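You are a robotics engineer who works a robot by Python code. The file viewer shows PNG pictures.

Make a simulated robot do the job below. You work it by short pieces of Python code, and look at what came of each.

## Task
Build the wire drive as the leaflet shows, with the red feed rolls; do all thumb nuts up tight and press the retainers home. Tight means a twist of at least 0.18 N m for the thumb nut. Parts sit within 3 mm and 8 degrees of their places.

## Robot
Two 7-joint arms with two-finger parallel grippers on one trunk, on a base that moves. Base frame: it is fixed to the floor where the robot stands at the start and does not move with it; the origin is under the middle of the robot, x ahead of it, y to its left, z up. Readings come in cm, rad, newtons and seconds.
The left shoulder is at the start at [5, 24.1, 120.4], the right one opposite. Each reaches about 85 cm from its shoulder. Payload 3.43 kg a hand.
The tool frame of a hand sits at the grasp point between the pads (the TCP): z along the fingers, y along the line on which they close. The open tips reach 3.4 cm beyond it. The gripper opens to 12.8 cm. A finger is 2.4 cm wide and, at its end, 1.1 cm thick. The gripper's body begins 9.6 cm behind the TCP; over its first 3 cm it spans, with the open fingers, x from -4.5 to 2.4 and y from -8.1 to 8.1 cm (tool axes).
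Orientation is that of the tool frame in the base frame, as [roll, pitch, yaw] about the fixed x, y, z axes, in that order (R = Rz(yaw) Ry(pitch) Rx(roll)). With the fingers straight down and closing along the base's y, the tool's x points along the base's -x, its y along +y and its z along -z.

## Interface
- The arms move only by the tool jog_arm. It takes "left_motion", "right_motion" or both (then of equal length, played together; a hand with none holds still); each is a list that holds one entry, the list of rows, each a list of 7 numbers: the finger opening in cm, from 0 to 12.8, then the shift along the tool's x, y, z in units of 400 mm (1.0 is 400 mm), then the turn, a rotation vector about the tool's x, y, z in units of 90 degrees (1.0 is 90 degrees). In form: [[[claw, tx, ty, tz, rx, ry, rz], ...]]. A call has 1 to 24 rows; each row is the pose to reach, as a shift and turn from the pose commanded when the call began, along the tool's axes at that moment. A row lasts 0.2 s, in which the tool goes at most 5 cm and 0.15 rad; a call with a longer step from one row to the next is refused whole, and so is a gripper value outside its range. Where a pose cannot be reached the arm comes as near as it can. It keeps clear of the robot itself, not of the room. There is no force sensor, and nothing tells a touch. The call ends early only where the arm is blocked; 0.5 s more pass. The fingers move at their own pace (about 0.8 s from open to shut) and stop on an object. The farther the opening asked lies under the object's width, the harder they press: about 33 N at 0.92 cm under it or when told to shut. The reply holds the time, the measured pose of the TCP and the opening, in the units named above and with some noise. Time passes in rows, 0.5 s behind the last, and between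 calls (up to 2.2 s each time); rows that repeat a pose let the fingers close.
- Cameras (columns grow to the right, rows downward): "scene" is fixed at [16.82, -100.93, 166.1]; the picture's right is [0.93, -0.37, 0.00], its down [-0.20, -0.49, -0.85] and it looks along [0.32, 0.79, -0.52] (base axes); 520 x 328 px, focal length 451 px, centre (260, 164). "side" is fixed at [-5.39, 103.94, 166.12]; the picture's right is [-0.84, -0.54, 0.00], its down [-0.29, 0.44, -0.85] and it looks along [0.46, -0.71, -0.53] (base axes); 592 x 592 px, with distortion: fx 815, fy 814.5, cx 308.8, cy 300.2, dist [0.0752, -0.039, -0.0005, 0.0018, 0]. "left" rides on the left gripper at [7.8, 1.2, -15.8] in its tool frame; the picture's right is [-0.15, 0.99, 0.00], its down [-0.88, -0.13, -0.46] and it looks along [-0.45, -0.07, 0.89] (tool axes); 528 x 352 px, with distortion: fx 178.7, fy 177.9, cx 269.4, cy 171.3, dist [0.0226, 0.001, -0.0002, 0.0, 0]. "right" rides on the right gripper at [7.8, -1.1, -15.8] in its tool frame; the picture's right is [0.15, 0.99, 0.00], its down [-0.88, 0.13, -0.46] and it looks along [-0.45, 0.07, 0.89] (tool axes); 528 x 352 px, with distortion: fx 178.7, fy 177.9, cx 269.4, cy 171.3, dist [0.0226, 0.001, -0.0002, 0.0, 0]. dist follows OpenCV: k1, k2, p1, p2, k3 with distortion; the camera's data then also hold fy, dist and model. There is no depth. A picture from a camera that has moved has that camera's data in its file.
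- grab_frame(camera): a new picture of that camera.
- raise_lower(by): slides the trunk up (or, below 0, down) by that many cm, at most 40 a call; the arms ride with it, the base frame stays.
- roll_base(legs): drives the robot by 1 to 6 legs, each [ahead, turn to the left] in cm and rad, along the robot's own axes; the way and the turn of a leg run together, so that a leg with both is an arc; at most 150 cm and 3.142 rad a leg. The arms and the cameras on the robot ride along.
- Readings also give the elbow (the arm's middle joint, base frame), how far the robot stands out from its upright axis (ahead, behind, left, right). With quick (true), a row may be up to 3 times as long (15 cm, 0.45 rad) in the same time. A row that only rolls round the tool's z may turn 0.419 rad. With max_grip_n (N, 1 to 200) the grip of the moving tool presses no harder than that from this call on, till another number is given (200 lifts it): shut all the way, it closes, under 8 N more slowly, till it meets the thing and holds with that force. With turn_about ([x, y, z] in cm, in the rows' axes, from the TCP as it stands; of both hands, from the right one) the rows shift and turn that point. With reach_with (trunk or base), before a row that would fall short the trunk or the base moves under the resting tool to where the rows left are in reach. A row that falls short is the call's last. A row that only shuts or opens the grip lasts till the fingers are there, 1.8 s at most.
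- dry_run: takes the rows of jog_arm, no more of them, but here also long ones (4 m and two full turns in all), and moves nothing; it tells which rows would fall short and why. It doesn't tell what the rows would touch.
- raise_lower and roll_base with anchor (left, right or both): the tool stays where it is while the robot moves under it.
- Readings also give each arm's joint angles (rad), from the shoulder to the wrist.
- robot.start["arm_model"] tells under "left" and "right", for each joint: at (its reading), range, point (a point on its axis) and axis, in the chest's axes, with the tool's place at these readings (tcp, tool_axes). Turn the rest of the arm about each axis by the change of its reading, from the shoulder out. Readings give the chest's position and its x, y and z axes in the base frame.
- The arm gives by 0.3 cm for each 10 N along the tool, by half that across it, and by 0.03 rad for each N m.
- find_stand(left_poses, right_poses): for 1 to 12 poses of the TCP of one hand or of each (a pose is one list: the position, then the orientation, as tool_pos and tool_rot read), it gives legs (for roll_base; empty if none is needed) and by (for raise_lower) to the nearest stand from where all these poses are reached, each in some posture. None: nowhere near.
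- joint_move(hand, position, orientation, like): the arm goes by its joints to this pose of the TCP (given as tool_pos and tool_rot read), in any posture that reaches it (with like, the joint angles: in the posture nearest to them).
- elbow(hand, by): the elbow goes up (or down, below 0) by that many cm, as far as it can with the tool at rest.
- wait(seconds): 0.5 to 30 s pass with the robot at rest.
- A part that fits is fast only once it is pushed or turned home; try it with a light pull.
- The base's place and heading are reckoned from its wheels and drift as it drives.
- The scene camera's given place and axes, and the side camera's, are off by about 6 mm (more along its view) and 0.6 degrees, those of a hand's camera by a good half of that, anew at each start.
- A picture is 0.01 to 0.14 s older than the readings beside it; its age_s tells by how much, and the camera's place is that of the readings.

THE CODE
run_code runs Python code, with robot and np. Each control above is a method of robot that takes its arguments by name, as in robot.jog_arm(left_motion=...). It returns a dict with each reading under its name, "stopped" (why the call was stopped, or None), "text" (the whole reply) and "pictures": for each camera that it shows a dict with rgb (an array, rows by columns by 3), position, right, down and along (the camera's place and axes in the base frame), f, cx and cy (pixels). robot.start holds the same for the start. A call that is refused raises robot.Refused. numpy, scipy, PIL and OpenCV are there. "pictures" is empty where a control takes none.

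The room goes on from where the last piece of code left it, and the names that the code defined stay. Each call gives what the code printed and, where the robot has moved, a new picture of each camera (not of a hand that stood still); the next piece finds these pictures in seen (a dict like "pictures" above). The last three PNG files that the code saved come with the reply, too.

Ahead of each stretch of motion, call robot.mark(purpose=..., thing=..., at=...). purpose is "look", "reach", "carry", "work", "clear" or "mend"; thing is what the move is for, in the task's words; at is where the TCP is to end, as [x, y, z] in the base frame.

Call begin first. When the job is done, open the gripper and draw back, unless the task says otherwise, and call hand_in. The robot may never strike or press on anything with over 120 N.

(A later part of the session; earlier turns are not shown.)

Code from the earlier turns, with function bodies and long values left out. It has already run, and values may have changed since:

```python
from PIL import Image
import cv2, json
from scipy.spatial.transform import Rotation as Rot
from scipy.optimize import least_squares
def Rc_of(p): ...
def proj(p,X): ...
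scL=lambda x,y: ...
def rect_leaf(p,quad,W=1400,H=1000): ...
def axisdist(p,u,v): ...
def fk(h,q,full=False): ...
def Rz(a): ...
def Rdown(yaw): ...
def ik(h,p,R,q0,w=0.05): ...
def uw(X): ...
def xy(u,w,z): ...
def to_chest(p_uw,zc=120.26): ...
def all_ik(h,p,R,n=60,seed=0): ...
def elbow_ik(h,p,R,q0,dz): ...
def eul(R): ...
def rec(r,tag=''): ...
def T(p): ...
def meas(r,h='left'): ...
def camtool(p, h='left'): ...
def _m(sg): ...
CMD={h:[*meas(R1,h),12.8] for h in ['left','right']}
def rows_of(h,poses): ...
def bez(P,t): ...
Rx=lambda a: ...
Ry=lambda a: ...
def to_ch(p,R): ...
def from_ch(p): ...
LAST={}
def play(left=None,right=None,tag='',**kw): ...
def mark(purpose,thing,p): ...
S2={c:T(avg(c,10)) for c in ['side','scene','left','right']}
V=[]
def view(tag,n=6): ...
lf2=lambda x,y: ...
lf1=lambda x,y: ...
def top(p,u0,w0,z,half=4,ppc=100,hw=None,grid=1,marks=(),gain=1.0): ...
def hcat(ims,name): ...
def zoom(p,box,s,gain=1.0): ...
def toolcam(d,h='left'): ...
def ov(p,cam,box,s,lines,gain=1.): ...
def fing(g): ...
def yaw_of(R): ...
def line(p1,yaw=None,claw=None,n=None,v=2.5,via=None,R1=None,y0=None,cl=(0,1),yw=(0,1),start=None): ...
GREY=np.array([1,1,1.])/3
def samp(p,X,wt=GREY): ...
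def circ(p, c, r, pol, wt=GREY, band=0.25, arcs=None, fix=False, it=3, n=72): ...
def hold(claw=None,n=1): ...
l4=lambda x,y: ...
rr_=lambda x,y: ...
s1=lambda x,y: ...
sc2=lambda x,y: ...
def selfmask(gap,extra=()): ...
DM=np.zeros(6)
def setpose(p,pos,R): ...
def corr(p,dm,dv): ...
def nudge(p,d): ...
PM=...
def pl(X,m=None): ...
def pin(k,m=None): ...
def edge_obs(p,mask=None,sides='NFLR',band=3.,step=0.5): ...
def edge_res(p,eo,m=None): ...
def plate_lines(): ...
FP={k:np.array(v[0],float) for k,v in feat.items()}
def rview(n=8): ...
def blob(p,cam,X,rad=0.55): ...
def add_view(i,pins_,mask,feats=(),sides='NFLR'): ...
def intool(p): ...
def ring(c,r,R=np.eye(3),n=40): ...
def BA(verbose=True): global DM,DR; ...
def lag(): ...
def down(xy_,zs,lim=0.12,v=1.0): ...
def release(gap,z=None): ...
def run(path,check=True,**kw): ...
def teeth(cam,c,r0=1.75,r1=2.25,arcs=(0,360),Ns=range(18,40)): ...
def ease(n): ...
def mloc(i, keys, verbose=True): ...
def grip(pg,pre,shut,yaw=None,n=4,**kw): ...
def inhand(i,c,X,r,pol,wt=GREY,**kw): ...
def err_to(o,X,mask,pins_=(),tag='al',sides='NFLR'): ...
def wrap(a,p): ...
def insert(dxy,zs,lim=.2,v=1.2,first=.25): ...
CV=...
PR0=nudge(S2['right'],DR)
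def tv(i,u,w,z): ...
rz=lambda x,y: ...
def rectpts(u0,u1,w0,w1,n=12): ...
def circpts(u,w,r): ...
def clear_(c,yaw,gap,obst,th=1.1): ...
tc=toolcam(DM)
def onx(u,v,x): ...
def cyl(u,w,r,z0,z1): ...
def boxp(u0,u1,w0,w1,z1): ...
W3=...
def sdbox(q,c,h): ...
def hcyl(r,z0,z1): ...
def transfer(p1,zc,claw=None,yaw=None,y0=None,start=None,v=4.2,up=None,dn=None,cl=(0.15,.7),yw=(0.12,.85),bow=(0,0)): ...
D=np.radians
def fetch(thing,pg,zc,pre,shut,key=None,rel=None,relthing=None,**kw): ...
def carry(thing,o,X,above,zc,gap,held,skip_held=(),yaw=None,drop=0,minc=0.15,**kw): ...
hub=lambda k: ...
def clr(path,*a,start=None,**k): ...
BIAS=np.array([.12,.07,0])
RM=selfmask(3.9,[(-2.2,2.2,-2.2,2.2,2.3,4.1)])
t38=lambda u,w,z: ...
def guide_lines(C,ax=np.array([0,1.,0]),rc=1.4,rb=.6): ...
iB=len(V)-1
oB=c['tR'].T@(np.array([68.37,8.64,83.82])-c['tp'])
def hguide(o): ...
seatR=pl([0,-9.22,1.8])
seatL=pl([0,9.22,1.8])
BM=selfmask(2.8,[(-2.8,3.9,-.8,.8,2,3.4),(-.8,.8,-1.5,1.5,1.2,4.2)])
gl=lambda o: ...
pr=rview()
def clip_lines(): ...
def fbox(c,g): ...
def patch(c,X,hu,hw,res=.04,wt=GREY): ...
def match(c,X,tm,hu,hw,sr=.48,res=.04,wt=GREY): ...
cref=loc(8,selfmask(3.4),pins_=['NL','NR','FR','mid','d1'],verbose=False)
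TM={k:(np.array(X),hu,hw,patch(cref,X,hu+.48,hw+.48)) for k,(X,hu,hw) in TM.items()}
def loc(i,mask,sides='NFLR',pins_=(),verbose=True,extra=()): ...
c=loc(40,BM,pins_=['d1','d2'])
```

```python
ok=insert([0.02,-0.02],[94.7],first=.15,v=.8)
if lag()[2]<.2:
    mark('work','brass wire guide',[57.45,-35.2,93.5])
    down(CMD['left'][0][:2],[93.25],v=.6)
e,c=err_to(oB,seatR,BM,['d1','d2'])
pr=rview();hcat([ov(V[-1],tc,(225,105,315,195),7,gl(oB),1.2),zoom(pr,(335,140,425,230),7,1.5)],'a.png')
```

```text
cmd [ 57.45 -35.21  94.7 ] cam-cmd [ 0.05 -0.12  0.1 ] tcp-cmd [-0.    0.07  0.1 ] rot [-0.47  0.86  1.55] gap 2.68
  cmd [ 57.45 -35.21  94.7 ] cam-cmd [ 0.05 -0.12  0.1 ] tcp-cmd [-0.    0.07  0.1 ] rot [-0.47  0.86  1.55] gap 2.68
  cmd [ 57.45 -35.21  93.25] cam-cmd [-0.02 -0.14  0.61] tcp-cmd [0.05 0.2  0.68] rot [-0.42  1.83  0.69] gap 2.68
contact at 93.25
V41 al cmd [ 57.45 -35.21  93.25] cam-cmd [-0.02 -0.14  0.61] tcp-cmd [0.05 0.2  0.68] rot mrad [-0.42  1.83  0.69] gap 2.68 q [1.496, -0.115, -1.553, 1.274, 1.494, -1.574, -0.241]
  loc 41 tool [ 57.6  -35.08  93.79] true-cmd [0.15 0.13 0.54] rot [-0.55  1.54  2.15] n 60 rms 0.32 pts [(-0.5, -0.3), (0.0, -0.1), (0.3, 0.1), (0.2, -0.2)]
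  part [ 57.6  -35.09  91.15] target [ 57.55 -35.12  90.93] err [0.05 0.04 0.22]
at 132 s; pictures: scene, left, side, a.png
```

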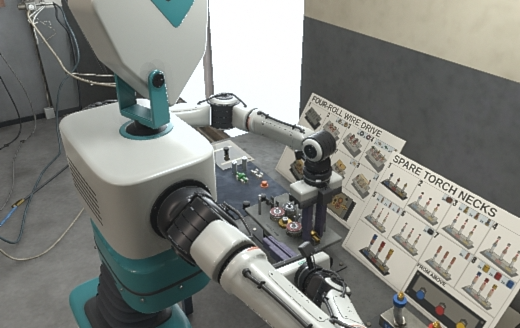

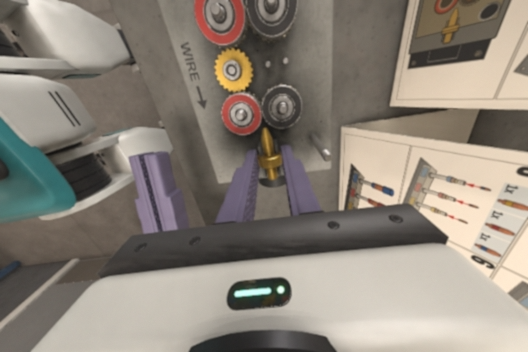

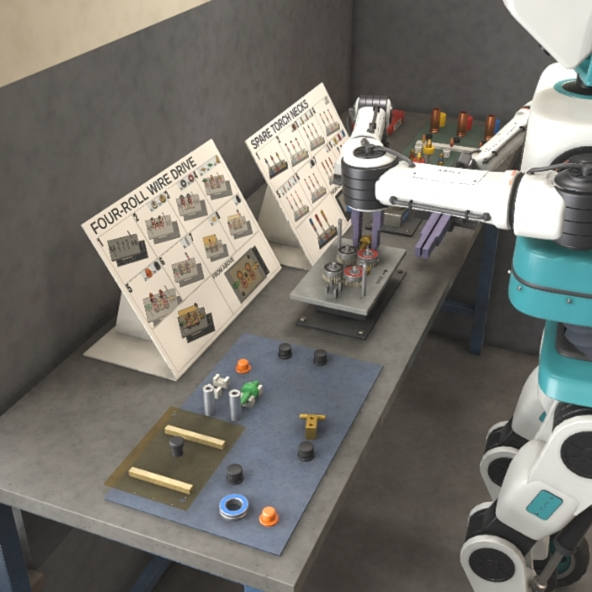

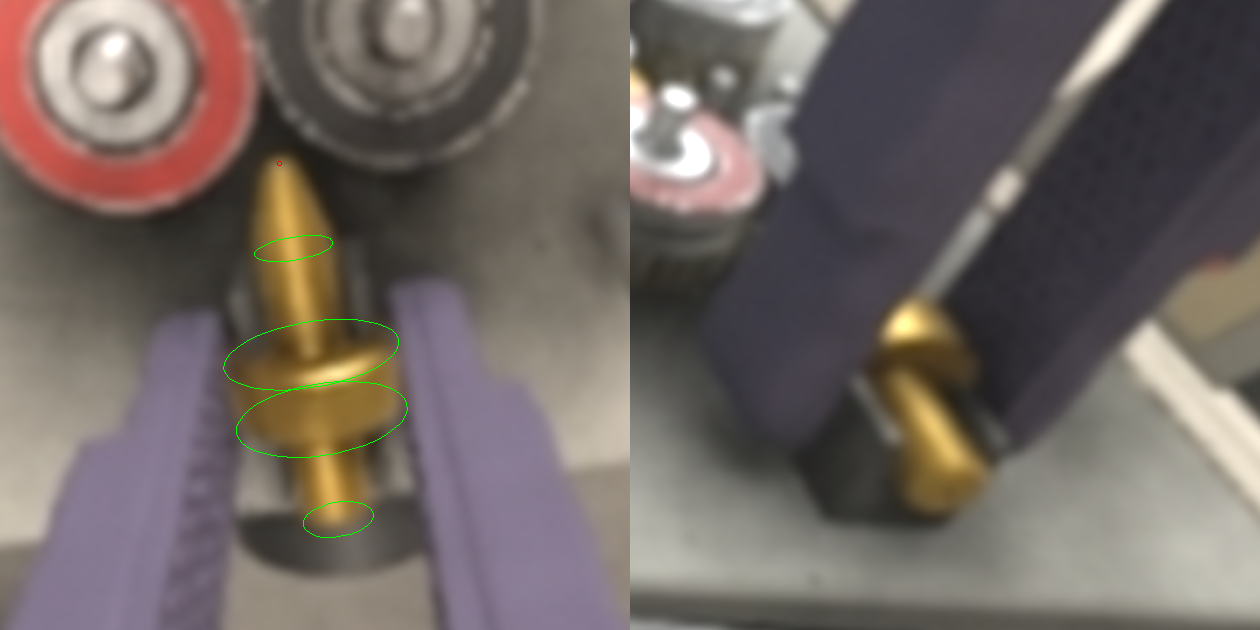

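```python
ims=[]
for z in (90.9,91.15):
    L=guide_lines([57.54,-35.08,z],rb=.58)[2:3]+clip_lines()+[pl([[-.65,-11.2,2.0],[-.65,-11.2,1.17],[.65,-11.2,1.17],[.65,-11.2,2.0]]),pl([[-1,-11.2,0],[1,-11.2,0]])]
    ims.append(ov(pr,pr,(355,185,395,220),15,L,1.8))
ims2=[ov(PR0,PR0,(355,185,395,220),15,L[1:],1.8),zoom(pr,(355,185,395,220),15,1.8)]
o_=Image.new('RGB',(1200,1050));[o_.paste(im,(600*(k%2),525*(k//2))) for k,im in enumerate(ims+ims2)];o_.save('a.png')
```

```text
at 132 s; pictures: a.png
```

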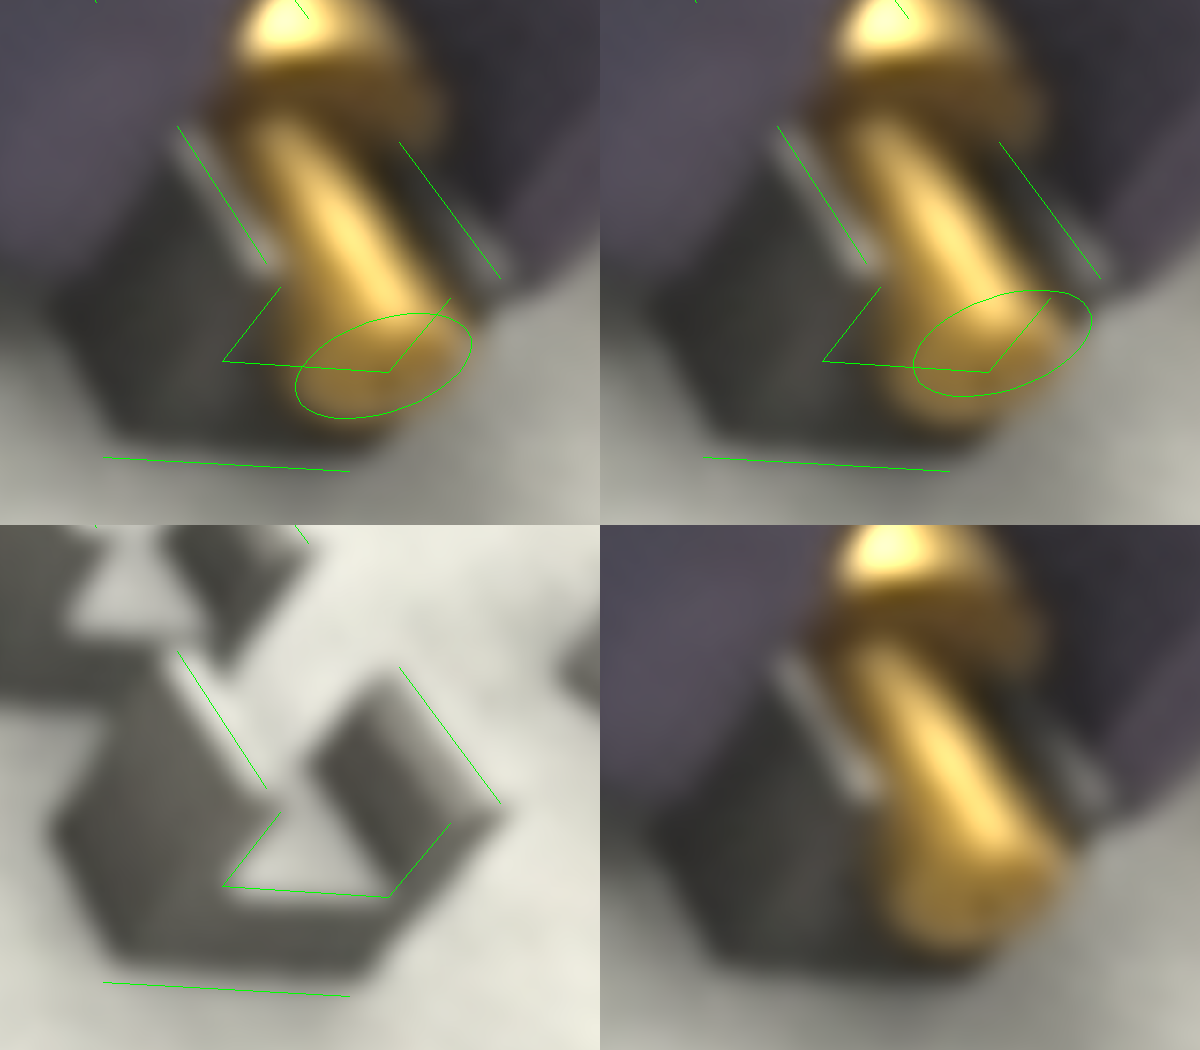

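```python
mark('clear','brass wire guide',[57.45,-35.2,98])
run(release(3.7,93.75),check=False);W3['guideR']=cyl(57.54,-35.1,.9,91,92.3)
p=fetch('green wire guide',[62.42,8.68,86.55],99.5,3.9,1.7,key='green',up=2.5,dn=3.5,bow=(1,0));iG=len(V)-1
c=mloc(iG,['sp1','sp2','Th1','Th2']);oGr=c['tR'].T@(np.array([62.40,8.64,83.72])-c['tp']);print(oGr);oGr[1]=0
pr=rview();hcat([ov(V[iG],tc,(225,105,315,195),7,gl(oGr),1.2),zoom(pr,(325,135,415,225),7,1.3)],'a.png')
```

```text
rows 21 clear [('clipR', 0.72), ('guideR', 0.93), ('studFR', 1.2)]
V42 grip green wire guide cmd [62.42  8.68 86.55] cam-cmd [-0.05 -0.04  0.12] tcp-cmd [-0.02  0.13 -0.03] rot mrad [ 0.72 -0.1  -1.97] gap 2.65 q [1.36, 0.932, -1.555, 1.515, 1.452, -1.41, -1.04]
  mloc 42 [62.45  8.67 86.53] true-cmd [ 0.03 -0.01 -0.02] rot [ 0.64 -0.41 -3.18] ['sp1', 'sp2', 'Th1', 'Th2'] [ 0.1 -0.8 -0.   0.6  0.  -0.   0.  -0. ]
[-0.03 -0.05  2.81]
at 138 s; pictures: scene, left, side, a.png
```

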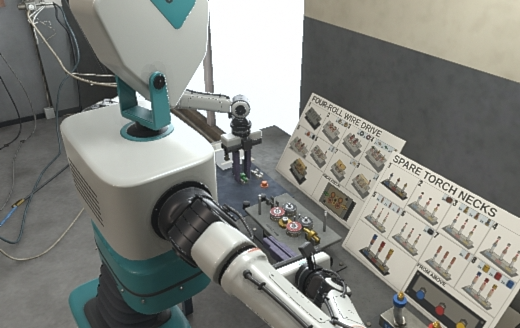

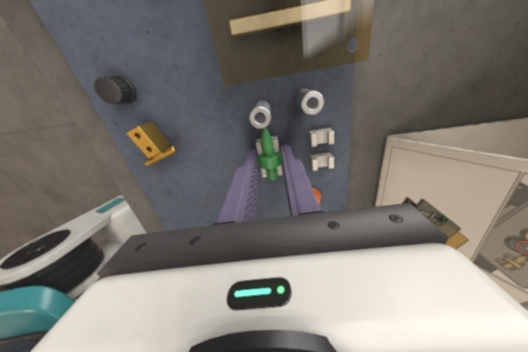

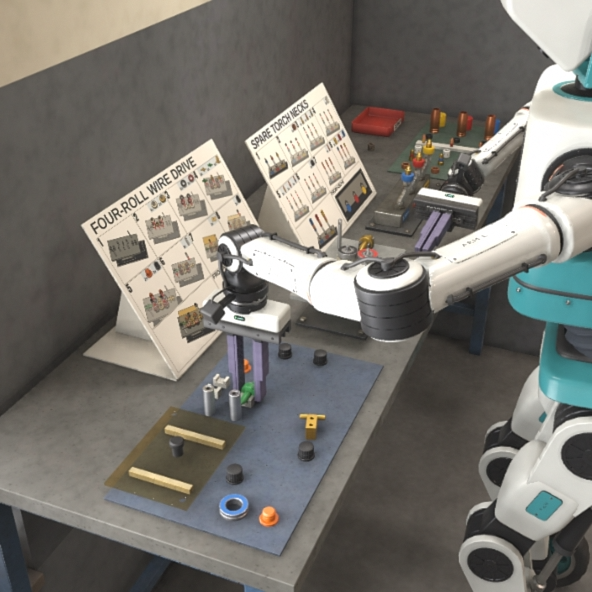

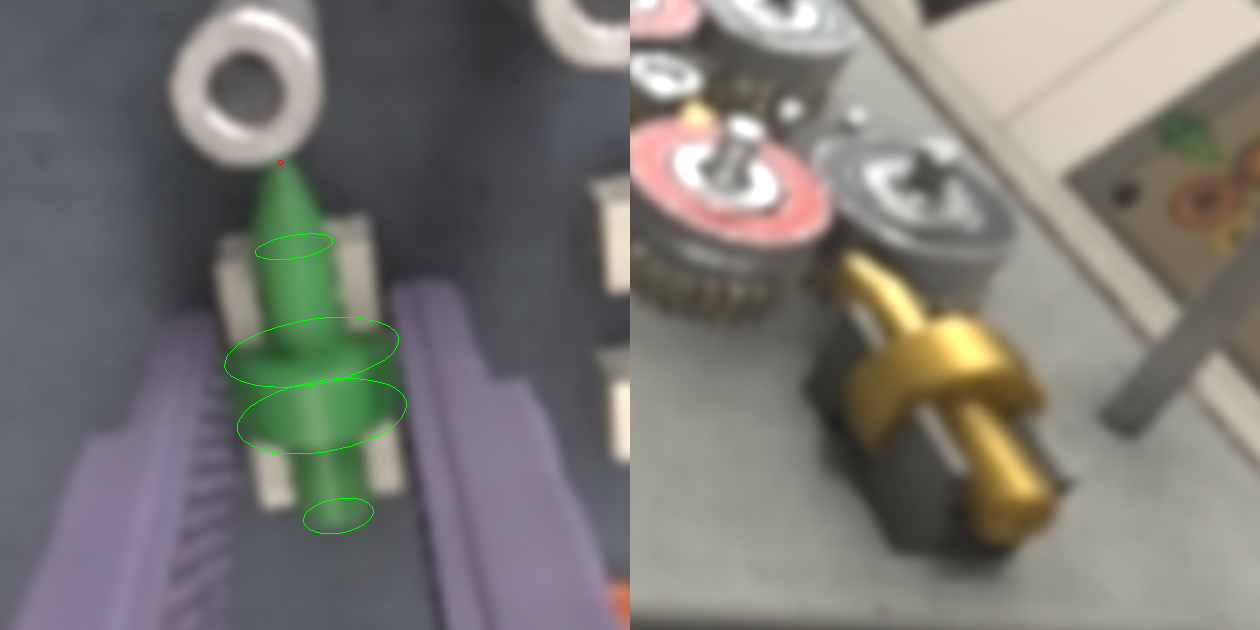

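```python
def with_yaw(path,y0,y1,k0,k1=None):
    n=len(path);k1=k1 or n;out=[]
    for i,(p,R,c) in enumerate(path):
        f=np.clip((i+1-k0)/(k1-k0),0,1);out.append((p,Rdown(y0+(y1-y0)*f),c))
    return out
def transfer_n(p1,zc,n,**kw):
    lo,hi=.3,12
    for _ in range(30):
        v=(lo+hi)/2;path=transfer(p1,zc,v=v,**kw)
        if len(path)==n: return path
        if len(path)>n: lo=v
        else: hi=v
oGr=np.array([-0.02,0,2.78]);tgt=seatL-Rdown(D(90))@oGr+[0,0,2.6]
path=with_yaw(transfer_n(tgt-BIAS,99.6,24,up=5,dn=1.2,bow=(1.5,0)),D(-90),D(90),2.6)
print([np.round(path[i][0][2],1) for i in range(5)],clr(path,2.7,hguide(oGr)),robot.dry_run(left_motion=[rows_of('left',path)])['text'])
```

```text
[np.float64(87.6), np.float64(88.8), np.float64(90.2), np.float64(91.8), np.float64(93.6)] [('clipL', 0.74), ('sp1', 0.99), ('rollFL', 1.51)] every row is in reach
at 138 s; pictures: scene, side
```

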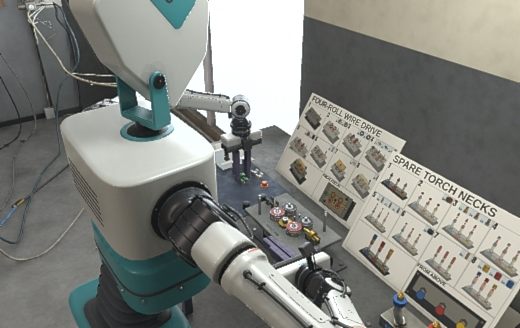

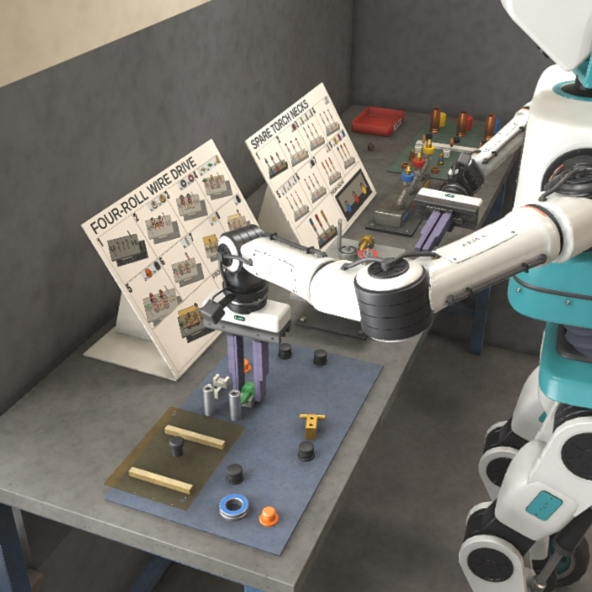

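```python
def rows_of(h,poses):
    p0,R0,_=CMD[h];out=[];prev=np.zeros(3)
    for p,R,c in poses:
        rv=Rot.from_matrix(R0.T@R).as_rotvec();a=np.linalg.norm(rv)
        if a>1e-6: rv=min([rv+k*2*np.pi*rv/a for k in(0,-1,1)],key=lambda x:np.linalg.norm(x-prev))
        prev=rv;out.append([float(c),*map(float,R0.T@(p-p0)/40),*map(float,rv/(np.pi/2))])
    return out
print(np.round(rows_of('left',path)[-2:],3))
mark('carry','green wire guide',tgt-[0,0,2.6]);run(path)
e,c=err_to(oGr,seatL,BM,['d1','d2'])
pr=rview()
hcat([ov(V[-1],c,(205,70,335,200),5,clip_lines()+plate_lines()+[ring(np.r_[pin(k)[:2],91.58],1.95) for k in('NL','FL')],1.2),ov(pr,pr,(295,75,385,165),7,guide_lines(c['tp']+c['tR']@oGr,np.array([0,-1.,0])),1.3)],'a.png')
```

```text
[[ 1.7  -0.64 -0.12 -0.25 -0.   -0.   -1.91]
 [ 1.7  -0.64 -0.12 -0.24 -0.   -0.   -2.  ]]
V43 al cmd [ 57.4  -16.77  96.31] cam-cmd [ 0.09 -0.04  0.03] tcp-cmd [ 0.13 -0.06 -0.04] rot mrad [-0.29 -1.51 -1.01] gap 2.65 q [1.515, 0.456, -1.491, 1.752, 1.531, -1.635, 2.803]
  loc 43 tool [ 57.53 -16.89  96.3 ] true-cmd [ 0.13 -0.12 -0.01] rot [-0.56 -0.82  1.2 ] n 71 rms 0.17 pts [(0.3, 0.4), (-0.3, 0.2), (-0.2, -0.3), (-0.2, 0.0)]
  part [ 57.53 -16.87  93.52] target [ 57.52 -16.68  90.93] err [ 0.01 -0.19  2.59]
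at 143 s; pictures: scene, left, side, a.png
```

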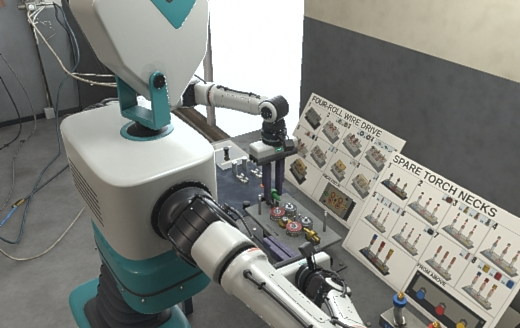

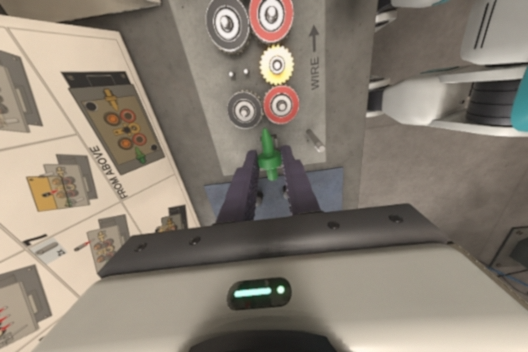

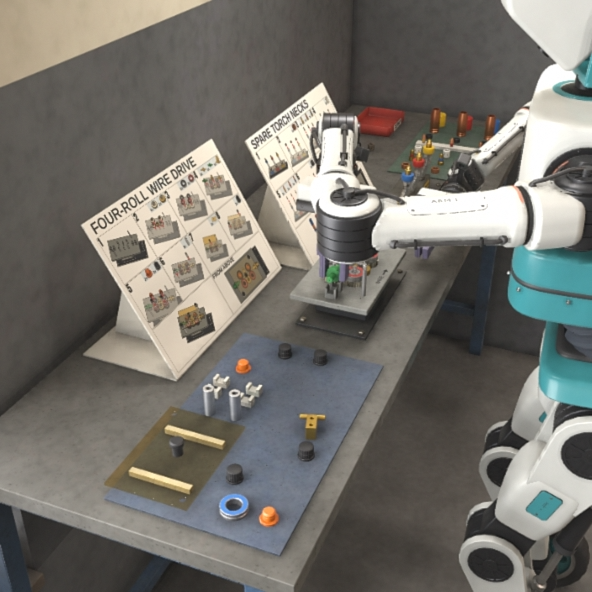

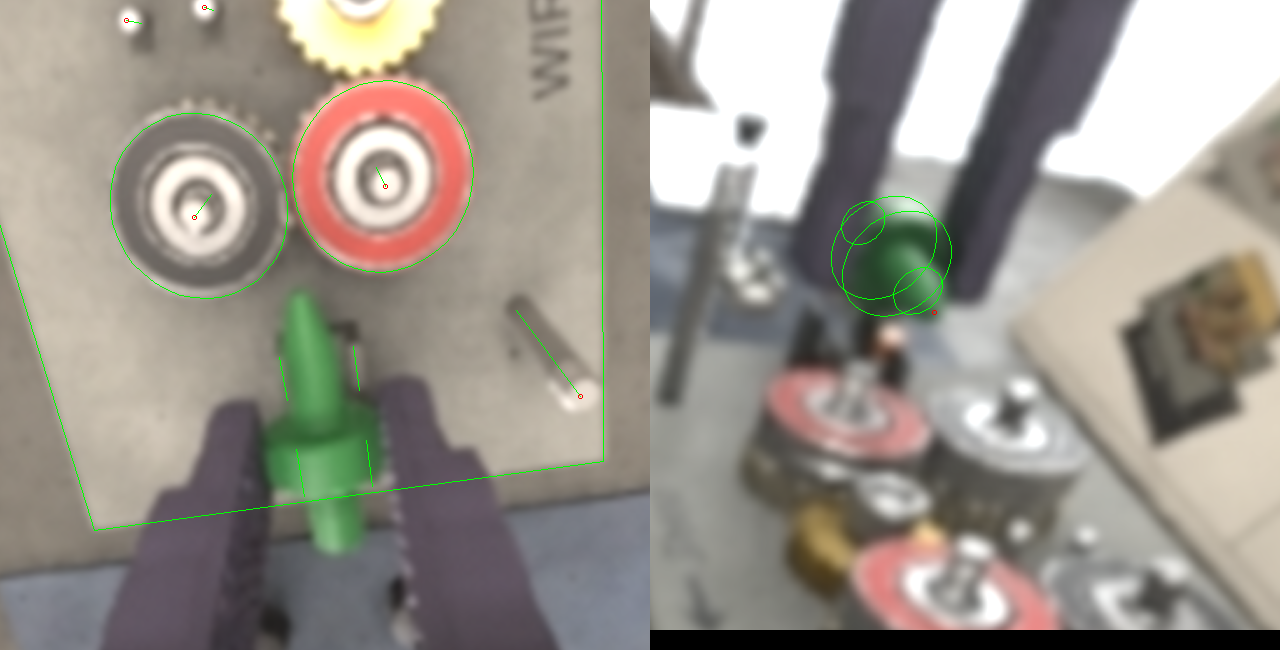

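```python
ok=insert([0,0.17],[94.85],first=.35,v=.8)
e,c=err_to(oGr,seatL,BM,['d1','d2'])
if e[2]<1.4:
    mark('work','green wire guide',[57.4,-16.6,93.7])
    down(CMD['left'][0][:2],[93.3],v=.6)
    e,c=err_to(oGr,seatL,BM,['d1','d2'])
pr=rview();hcat([ov(V[-1],tc,(225,105,315,195),7,gl(oGr),1.2),ov(pr,pr,(305,95,365,155),10.5,guide_lines([57.52,-16.68,90.9],np.array([0,-1.,0]))[:2],1.5)],'a.png')
```

```text
cmd [ 57.4  -16.6   94.85] cam-cmd [-0.03  0.09  0.6 ] tcp-cmd [0.05 0.06 0.64] rot [ 0.42 -5.53  1.57] gap 2.65
V44 al cmd [ 57.4  -16.6   94.85] cam-cmd [-0.03  0.09  0.6 ] tcp-cmd [0.05 0.06 0.64] rot mrad [ 0.42 -5.53  1.57] gap 2.65 q [1.497, 0.461, -1.499, 1.756, 1.51, -1.621, 2.801]
  loc 44 tool [ 57.47 -16.66  95.39] true-cmd [ 0.07 -0.06  0.54] rot [ 0.59 -4.77  3.34] n 70 rms 0.17 pts [(0.1, 0.1), (-0.5, 0.1), (-0.2, -0.2), (-0.3, 0.1)]
  part [ 57.48 -16.64  92.61] target [ 57.52 -16.68  90.93] err [-0.04  0.04  1.68]
at 144 s; pictures: scene, left, side, a.png
```

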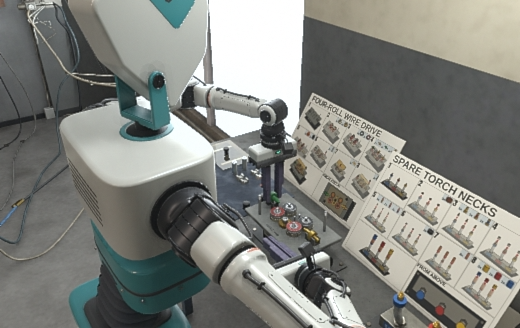

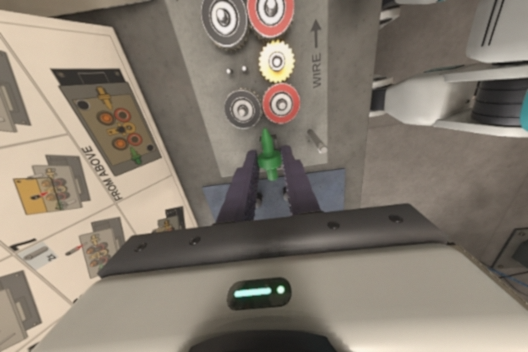

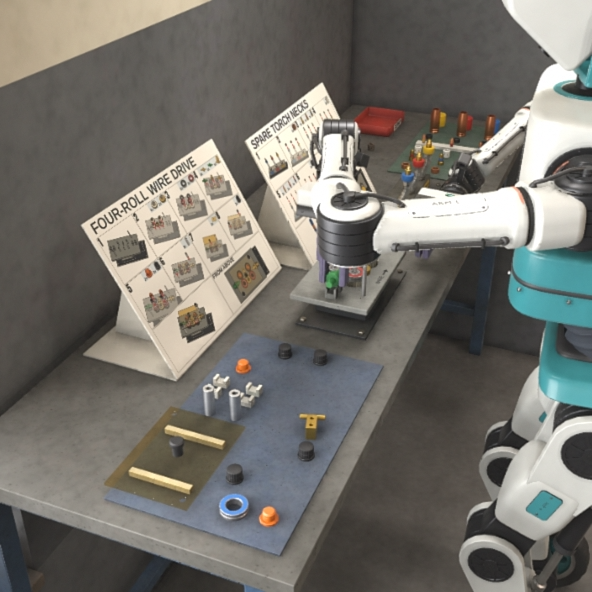

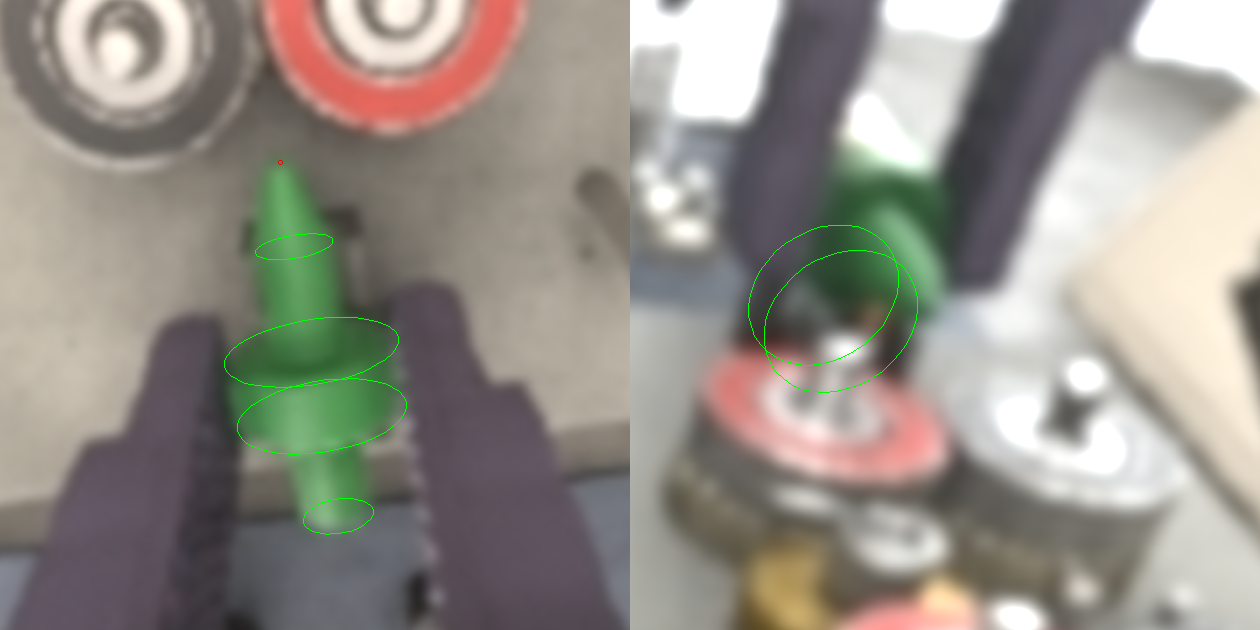

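```python
GRN=np.array([-.5,1,-.5])
ims=[]
for i in (42,43,44):
    q=intool(V[i]);ims.append(top(q,0.5,0,2.78,4,95,hw=2.1,gain=1.3))
hcat(ims,'a.png')
xs=np.arange(-3.2,4.2,.02)
for i in (42,43,44):
    q=intool(V[i]);g=samp(q,np.c_[xs,0*xs,0*xs+2.78],GRN);th=(np.percentile(g,70)+np.percentile(g,3))/2;print(i,'ends',xs[g>th][[0,-1]],end=' ')
    for y in(-1.0,1.0):
        g=samp(q,np.c_[xs,0*xs+y,0*xs+2.78],GRN);th=(g.max()+np.percentile(g,20))/2;print('collar',xs[g>th][[0,-1]],end=' ')
    print()
ims=[top(CV[i],57.5,-16.7,91.37,1.6,130,hw=2.3) for i in (5,6,8,13)]
o_=Image.new('RGB',(1200,840));[o_.paste(im,(600*(k%2),420*(k//2))) for k,im in enumerate(ims)];o_.save('b.png')
```

```text
42 ends [-2.68  3.52] collar [-0.98  0.74] collar [-0.88  0.7 ] 
43 ends [-2.68  3.56] collar [-1.    0.66] collar [-0.9   0.82] 
44 ends [-2.68  3.56] collar [-0.98  0.68] collar [-0.94  0.8 ]
at 144 s; pictures: a.png, b.png
```

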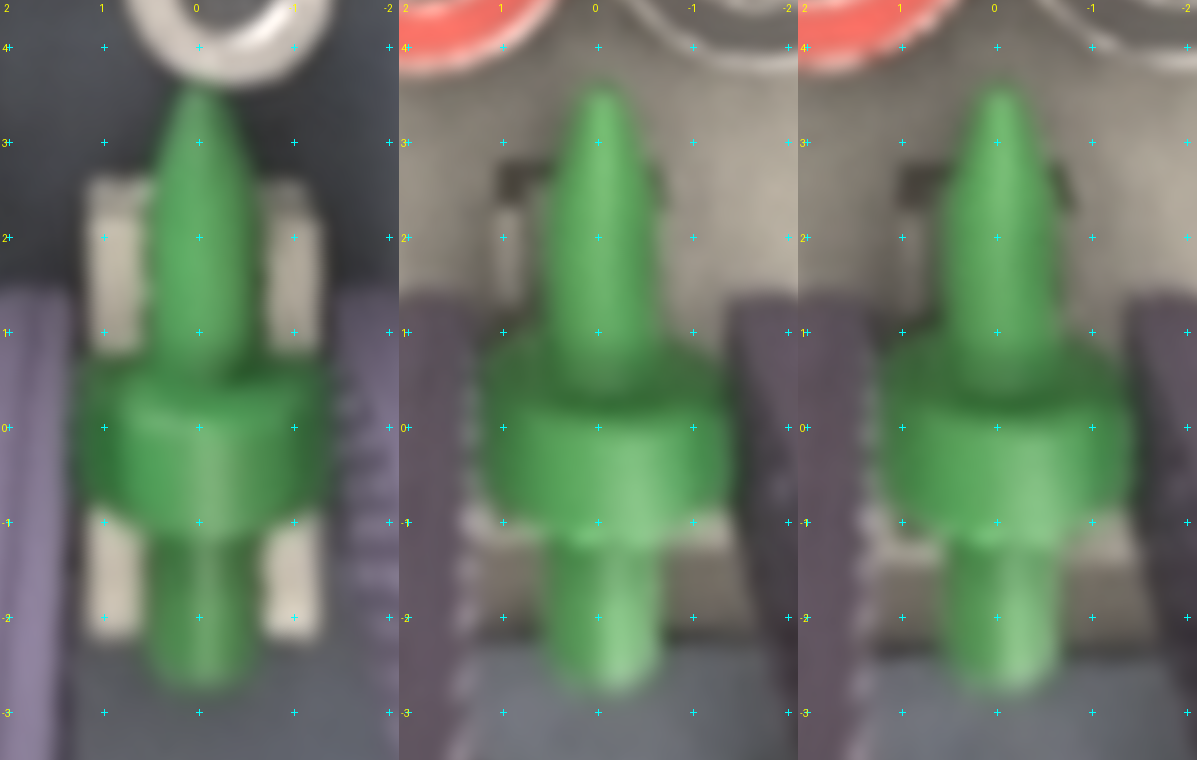

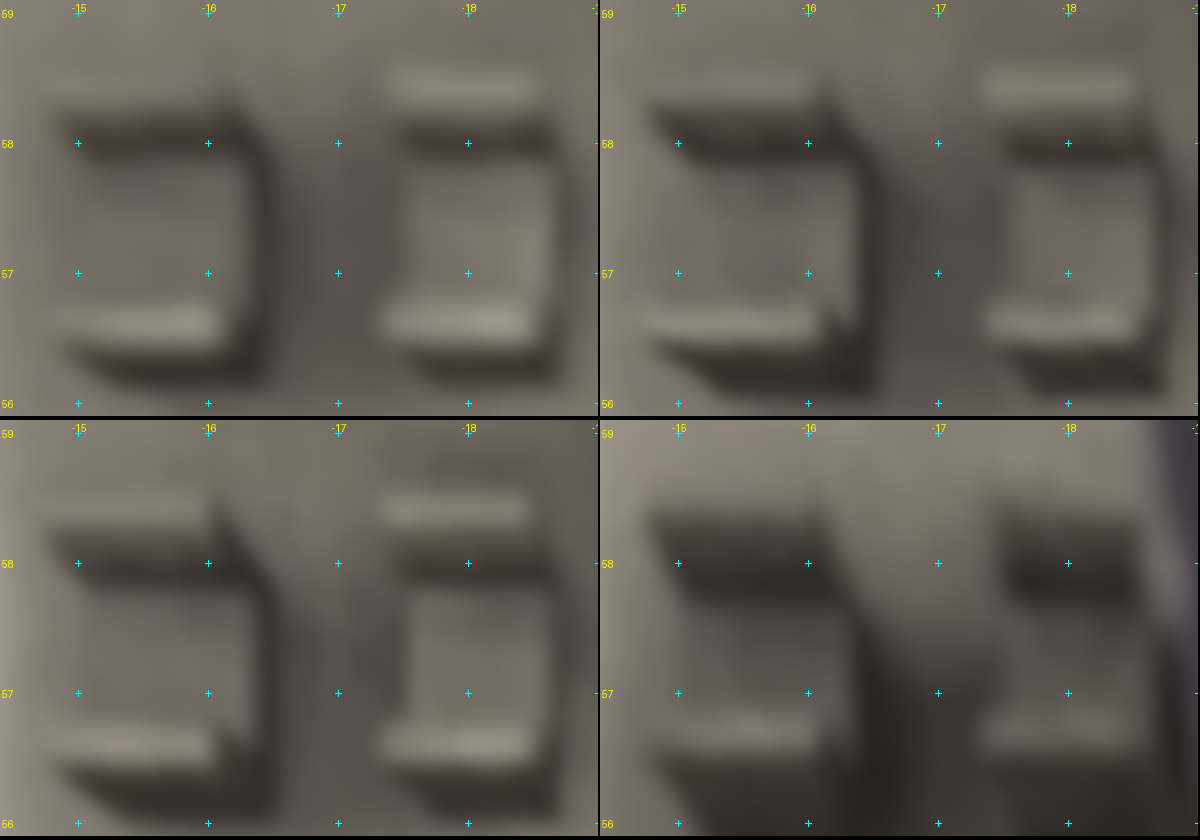

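```python
seatL=pl([0,9.19,1.8]);oGr=np.array([-.05,0,2.78])
mark('mend','green wire guide',[57.43,-16.69,94.85])
R=CMD['left'][1]
r=play(left=[(np.array(q),R,1.7) for q in ([57.4,-16.62,95.5],[57.43,-16.69,95.6],[57.43,-16.69,95.4],[57.43,-16.69,95.1],[57.43,-16.69,94.95])]);lag()
e,c=err_to(oGr,seatL,BM,['d1','d2'])
if e[2]<1.4:
    mark('work','green wire guide',[57.4,-16.7,93.7])
    down(CMD['left'][0][:2],[93.35],v=.6)
    e,c=err_to(oGr,seatL,BM,['d1','d2'])
pr=rview();hcat([ov(V[-1],tc,(225,105,315,195),7,gl(oGr),1.2),ov(pr,pr,(305,95,365,155),10.5,guide_lines([57.52,-16.7,90.9],np.array([0,-1.,0]))[:2],1.5)],'a.png')
```

```text
cmd [ 57.43 -16.69  94.95] cam-cmd [ 0.03 -0.1   0.04] tcp-cmd [ 0.06 -0.03  0.07] rot [-1.33  1.75 -0.19] gap 2.65
V45 al cmd [ 57.43 -16.69  94.95] cam-cmd [ 0.03 -0.1   0.04] tcp-cmd [ 0.06 -0.03  0.07] rot mrad [-1.33  1.75 -0.19] gap 2.65 q [1.489, 0.459, -1.501, 1.754, 1.504, -1.618, 2.803]
  loc 45 tool [ 57.48 -16.79  94.94] true-cmd [ 0.05 -0.1  -0.01] rot [-1.2   2.47  1.28] n 69 rms 0.11 pts [(0.1, 0.1), (-0.2, 0.1), (-0.2, -0.2), (-0.2, 0.1)]
  part [ 57.47 -16.75  92.16] target [ 57.52 -16.71  90.93] err [-0.05 -0.03  1.22]
  cmd [ 57.43 -16.69  93.35] cam-cmd [ 0.06 -0.06  0.5 ] tcp-cmd [0.04 0.07 0.39] rot [-0.23 -2.77 -0.05] gap 2.65
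contact at 93.35
V46 al cmd [ 57.43 -16.69  93.35] cam-cmd [ 0.06 -0.06  0.5 ] tcp-cmd [0.04 0.07 0.39] rot mrad [-0.23 -2.77 -0.05] gap 2.65 q [1.48, 0.461, -1.529, 1.751, 1.489, -1.585, 2.8]
  loc 46 tool [ 57.48 -16.77  93.79] true-cmd [ 0.05 -0.08  0.44] rot [-0.34 -1.77  1.66] n 67 rms 0.18 pts [(0.2, 0.1), (-0.3, 0.3), (-0.2, -0.3), (-0.2, 0.1)]
  part [ 57.49 -16.73  91.01] target [ 57.52 -16.71  90.93] err [-0.04 -0.01  0.08]
at 147 s; pictures: scene, left, side, a.png
```

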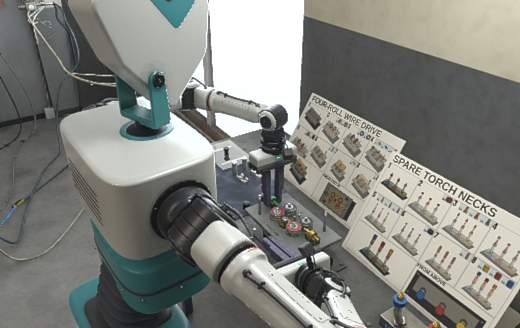

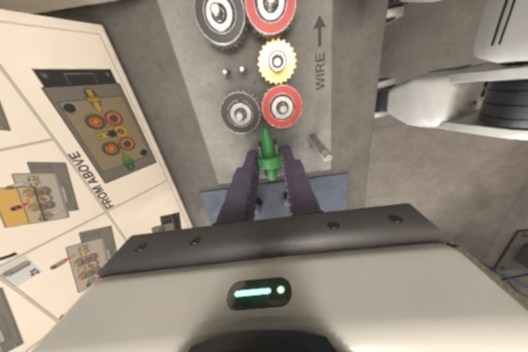

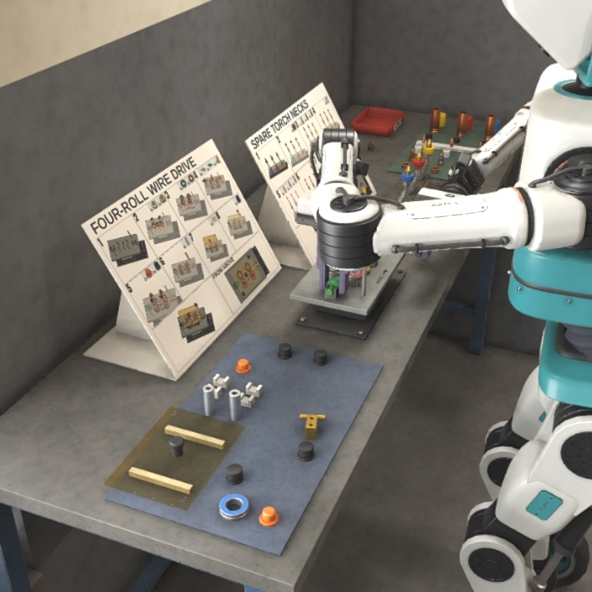

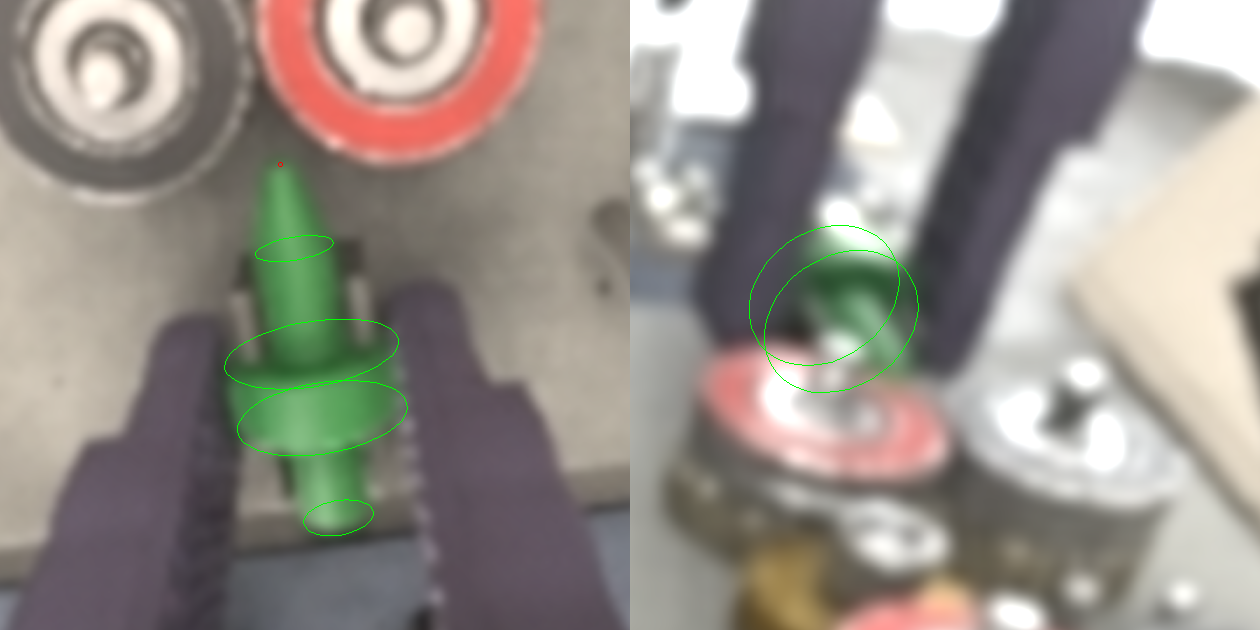

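```python
CV[32]=mloc(32,['Th1','Th2','grey2'],False);CV[35]=mloc(35,['Th1','Th2','blue'],False);CV[42]=mloc(42,['sp1','sp2','Th1','Th2'],False)
h1,h2=FP['Th1'],FP['Th2'];aT=np.arctan2(*(h2-h1)[1::-1]);print(np.degrees(aT),np.linalg.norm(h2-h1))
def topf(c,X,ang,half,hw,ppc,z=None,gain=1.):
    # top view in a frame at X turned by ang
    Rm=Rz(-ang);q=setpose(c,Rm@(c['position']-np.r_[X[:2],0]),Rm@Rc_of(c));return top(q,0,0,X[2] if z is None else z,half,ppc,hw=hw,gain=gain)
ims=[topf(CV[i],h1,aT,3,2.8,70) for i in (26,35,32,23,15,42)]
o_=Image.new('RGB',(1180,840));[o_.paste(im,(393*(k%3),420*(k//3))) for k,im in enumerate(ims)];o_.save('a.png')
ims=[]
for i in (15,23,42,38):
    q=proj(CV[i],h1-[0,0,1]);ims.append(zoom(V[i],(int(q[0])-35,int(q[1])-35,int(q[0])+35,int(q[1])+35),8,1.2))
o_=Image.new('RGB',(1120,1120));[o_.paste(im,(560*(k%2),560*(k//2))) for k,im in enumerate(ims)];o_.save('b.png')
```

```text
107.27522600257716 1.5915797285235012
at 147 s; pictures: a.png, b.png
```

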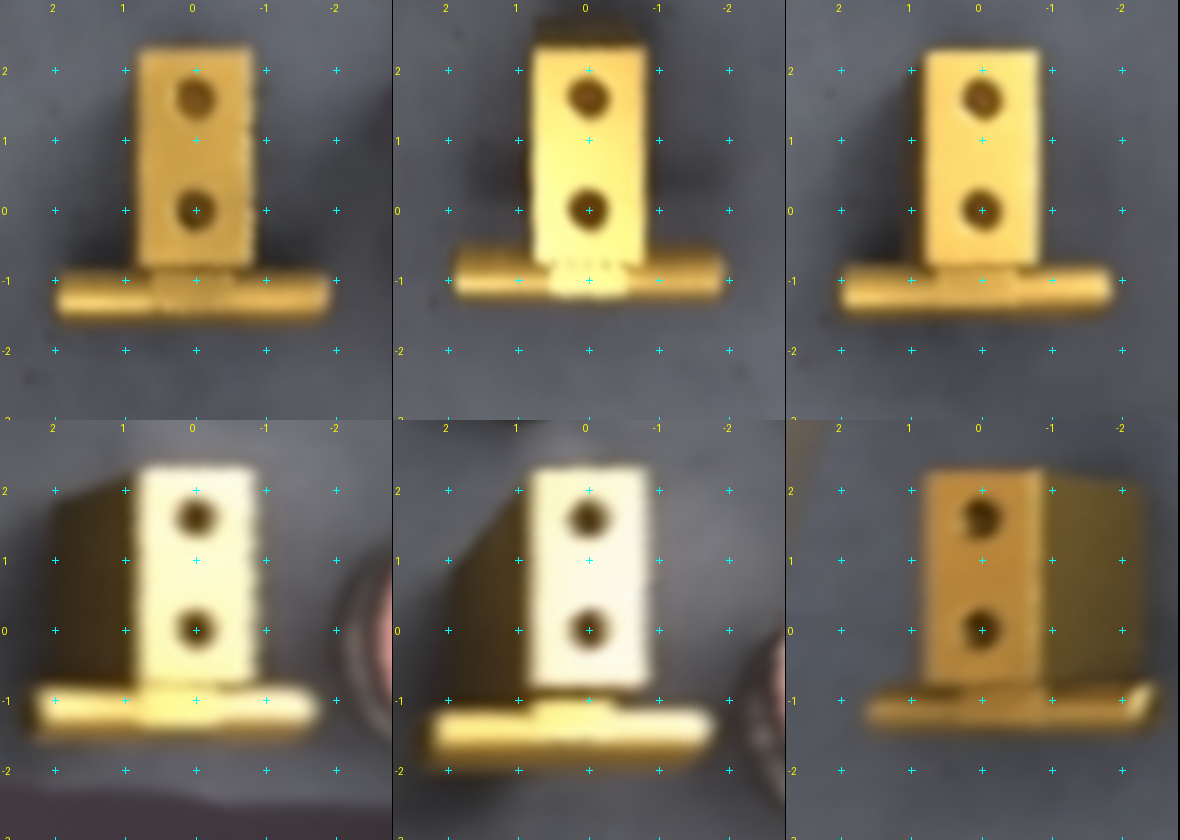

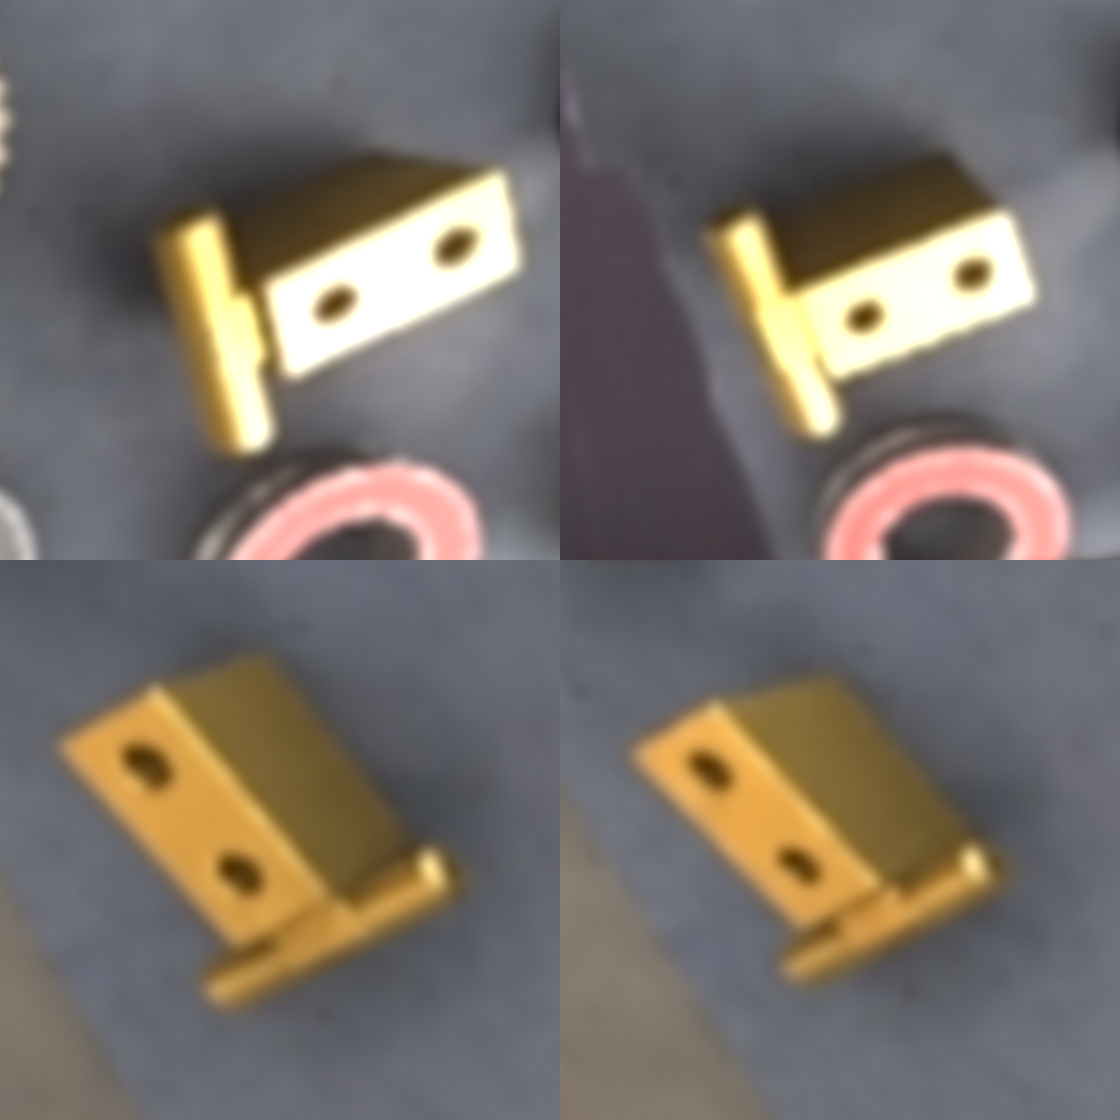

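```python
mark('clear','green wire guide',[57.4,-16.7,98])
run(release(3.7,93.75),check=False);W3['guideL']=cyl(57.52,-16.7,.9,91,92.3)
hm=(h1+h2)/2
p=fetch('centre wire guide',[hm[0],hm[1]+.05,87.3],98.6,3.0,0.5,key='T',yaw=aT,up=3.2,dn=3,yw=(.25,.85),bow=(3,0));iT=len(V)-1
c=corr(p,DM,np.zeros(6));zt_=c['tp'][2]-hm[2];print(zt_)
A=circ(intool(p),[.8,0,zt_],.27,1,band=.2);B_=circ(intool(p),[-.8,0,zt_],.27,1,band=.2);print(A,B_)
pr=rview();hcat([top(intool(p),0,0,zt_,3,105,marks=[(*A[0][:2],A[1]),(*B_[0][:2],B_[1])]),zoom(pr,(295,85,385,175),7,1.3)],'a.png')
```

```text
rows 15 clear [('clipL', 0.74), ('guideL', 0.93), ('studNL', 1.26)]
V47 grip centre wire guide cmd [50.01 12.89 87.3 ] cam-cmd [-0.13  0.1   0.2 ] tcp-cmd [0.   0.09 0.03] rot mrad [-3.43 -1.19 -0.24] gap 1.52 q [1.309, 1.347, -1.562, 1.977, 1.419, -1.365, 2.456]
2.9449543429082468
(array([ 0.58, -0.1 ,  2.94]), np.float64(0.2713574876738483), 0.028312682046811966) (array([-1.02, -0.08,  2.94]), np.float64(0.23802016374839993), 0.01768440679067597)
at 151 s; pictures: scene, left, side, a.png
```

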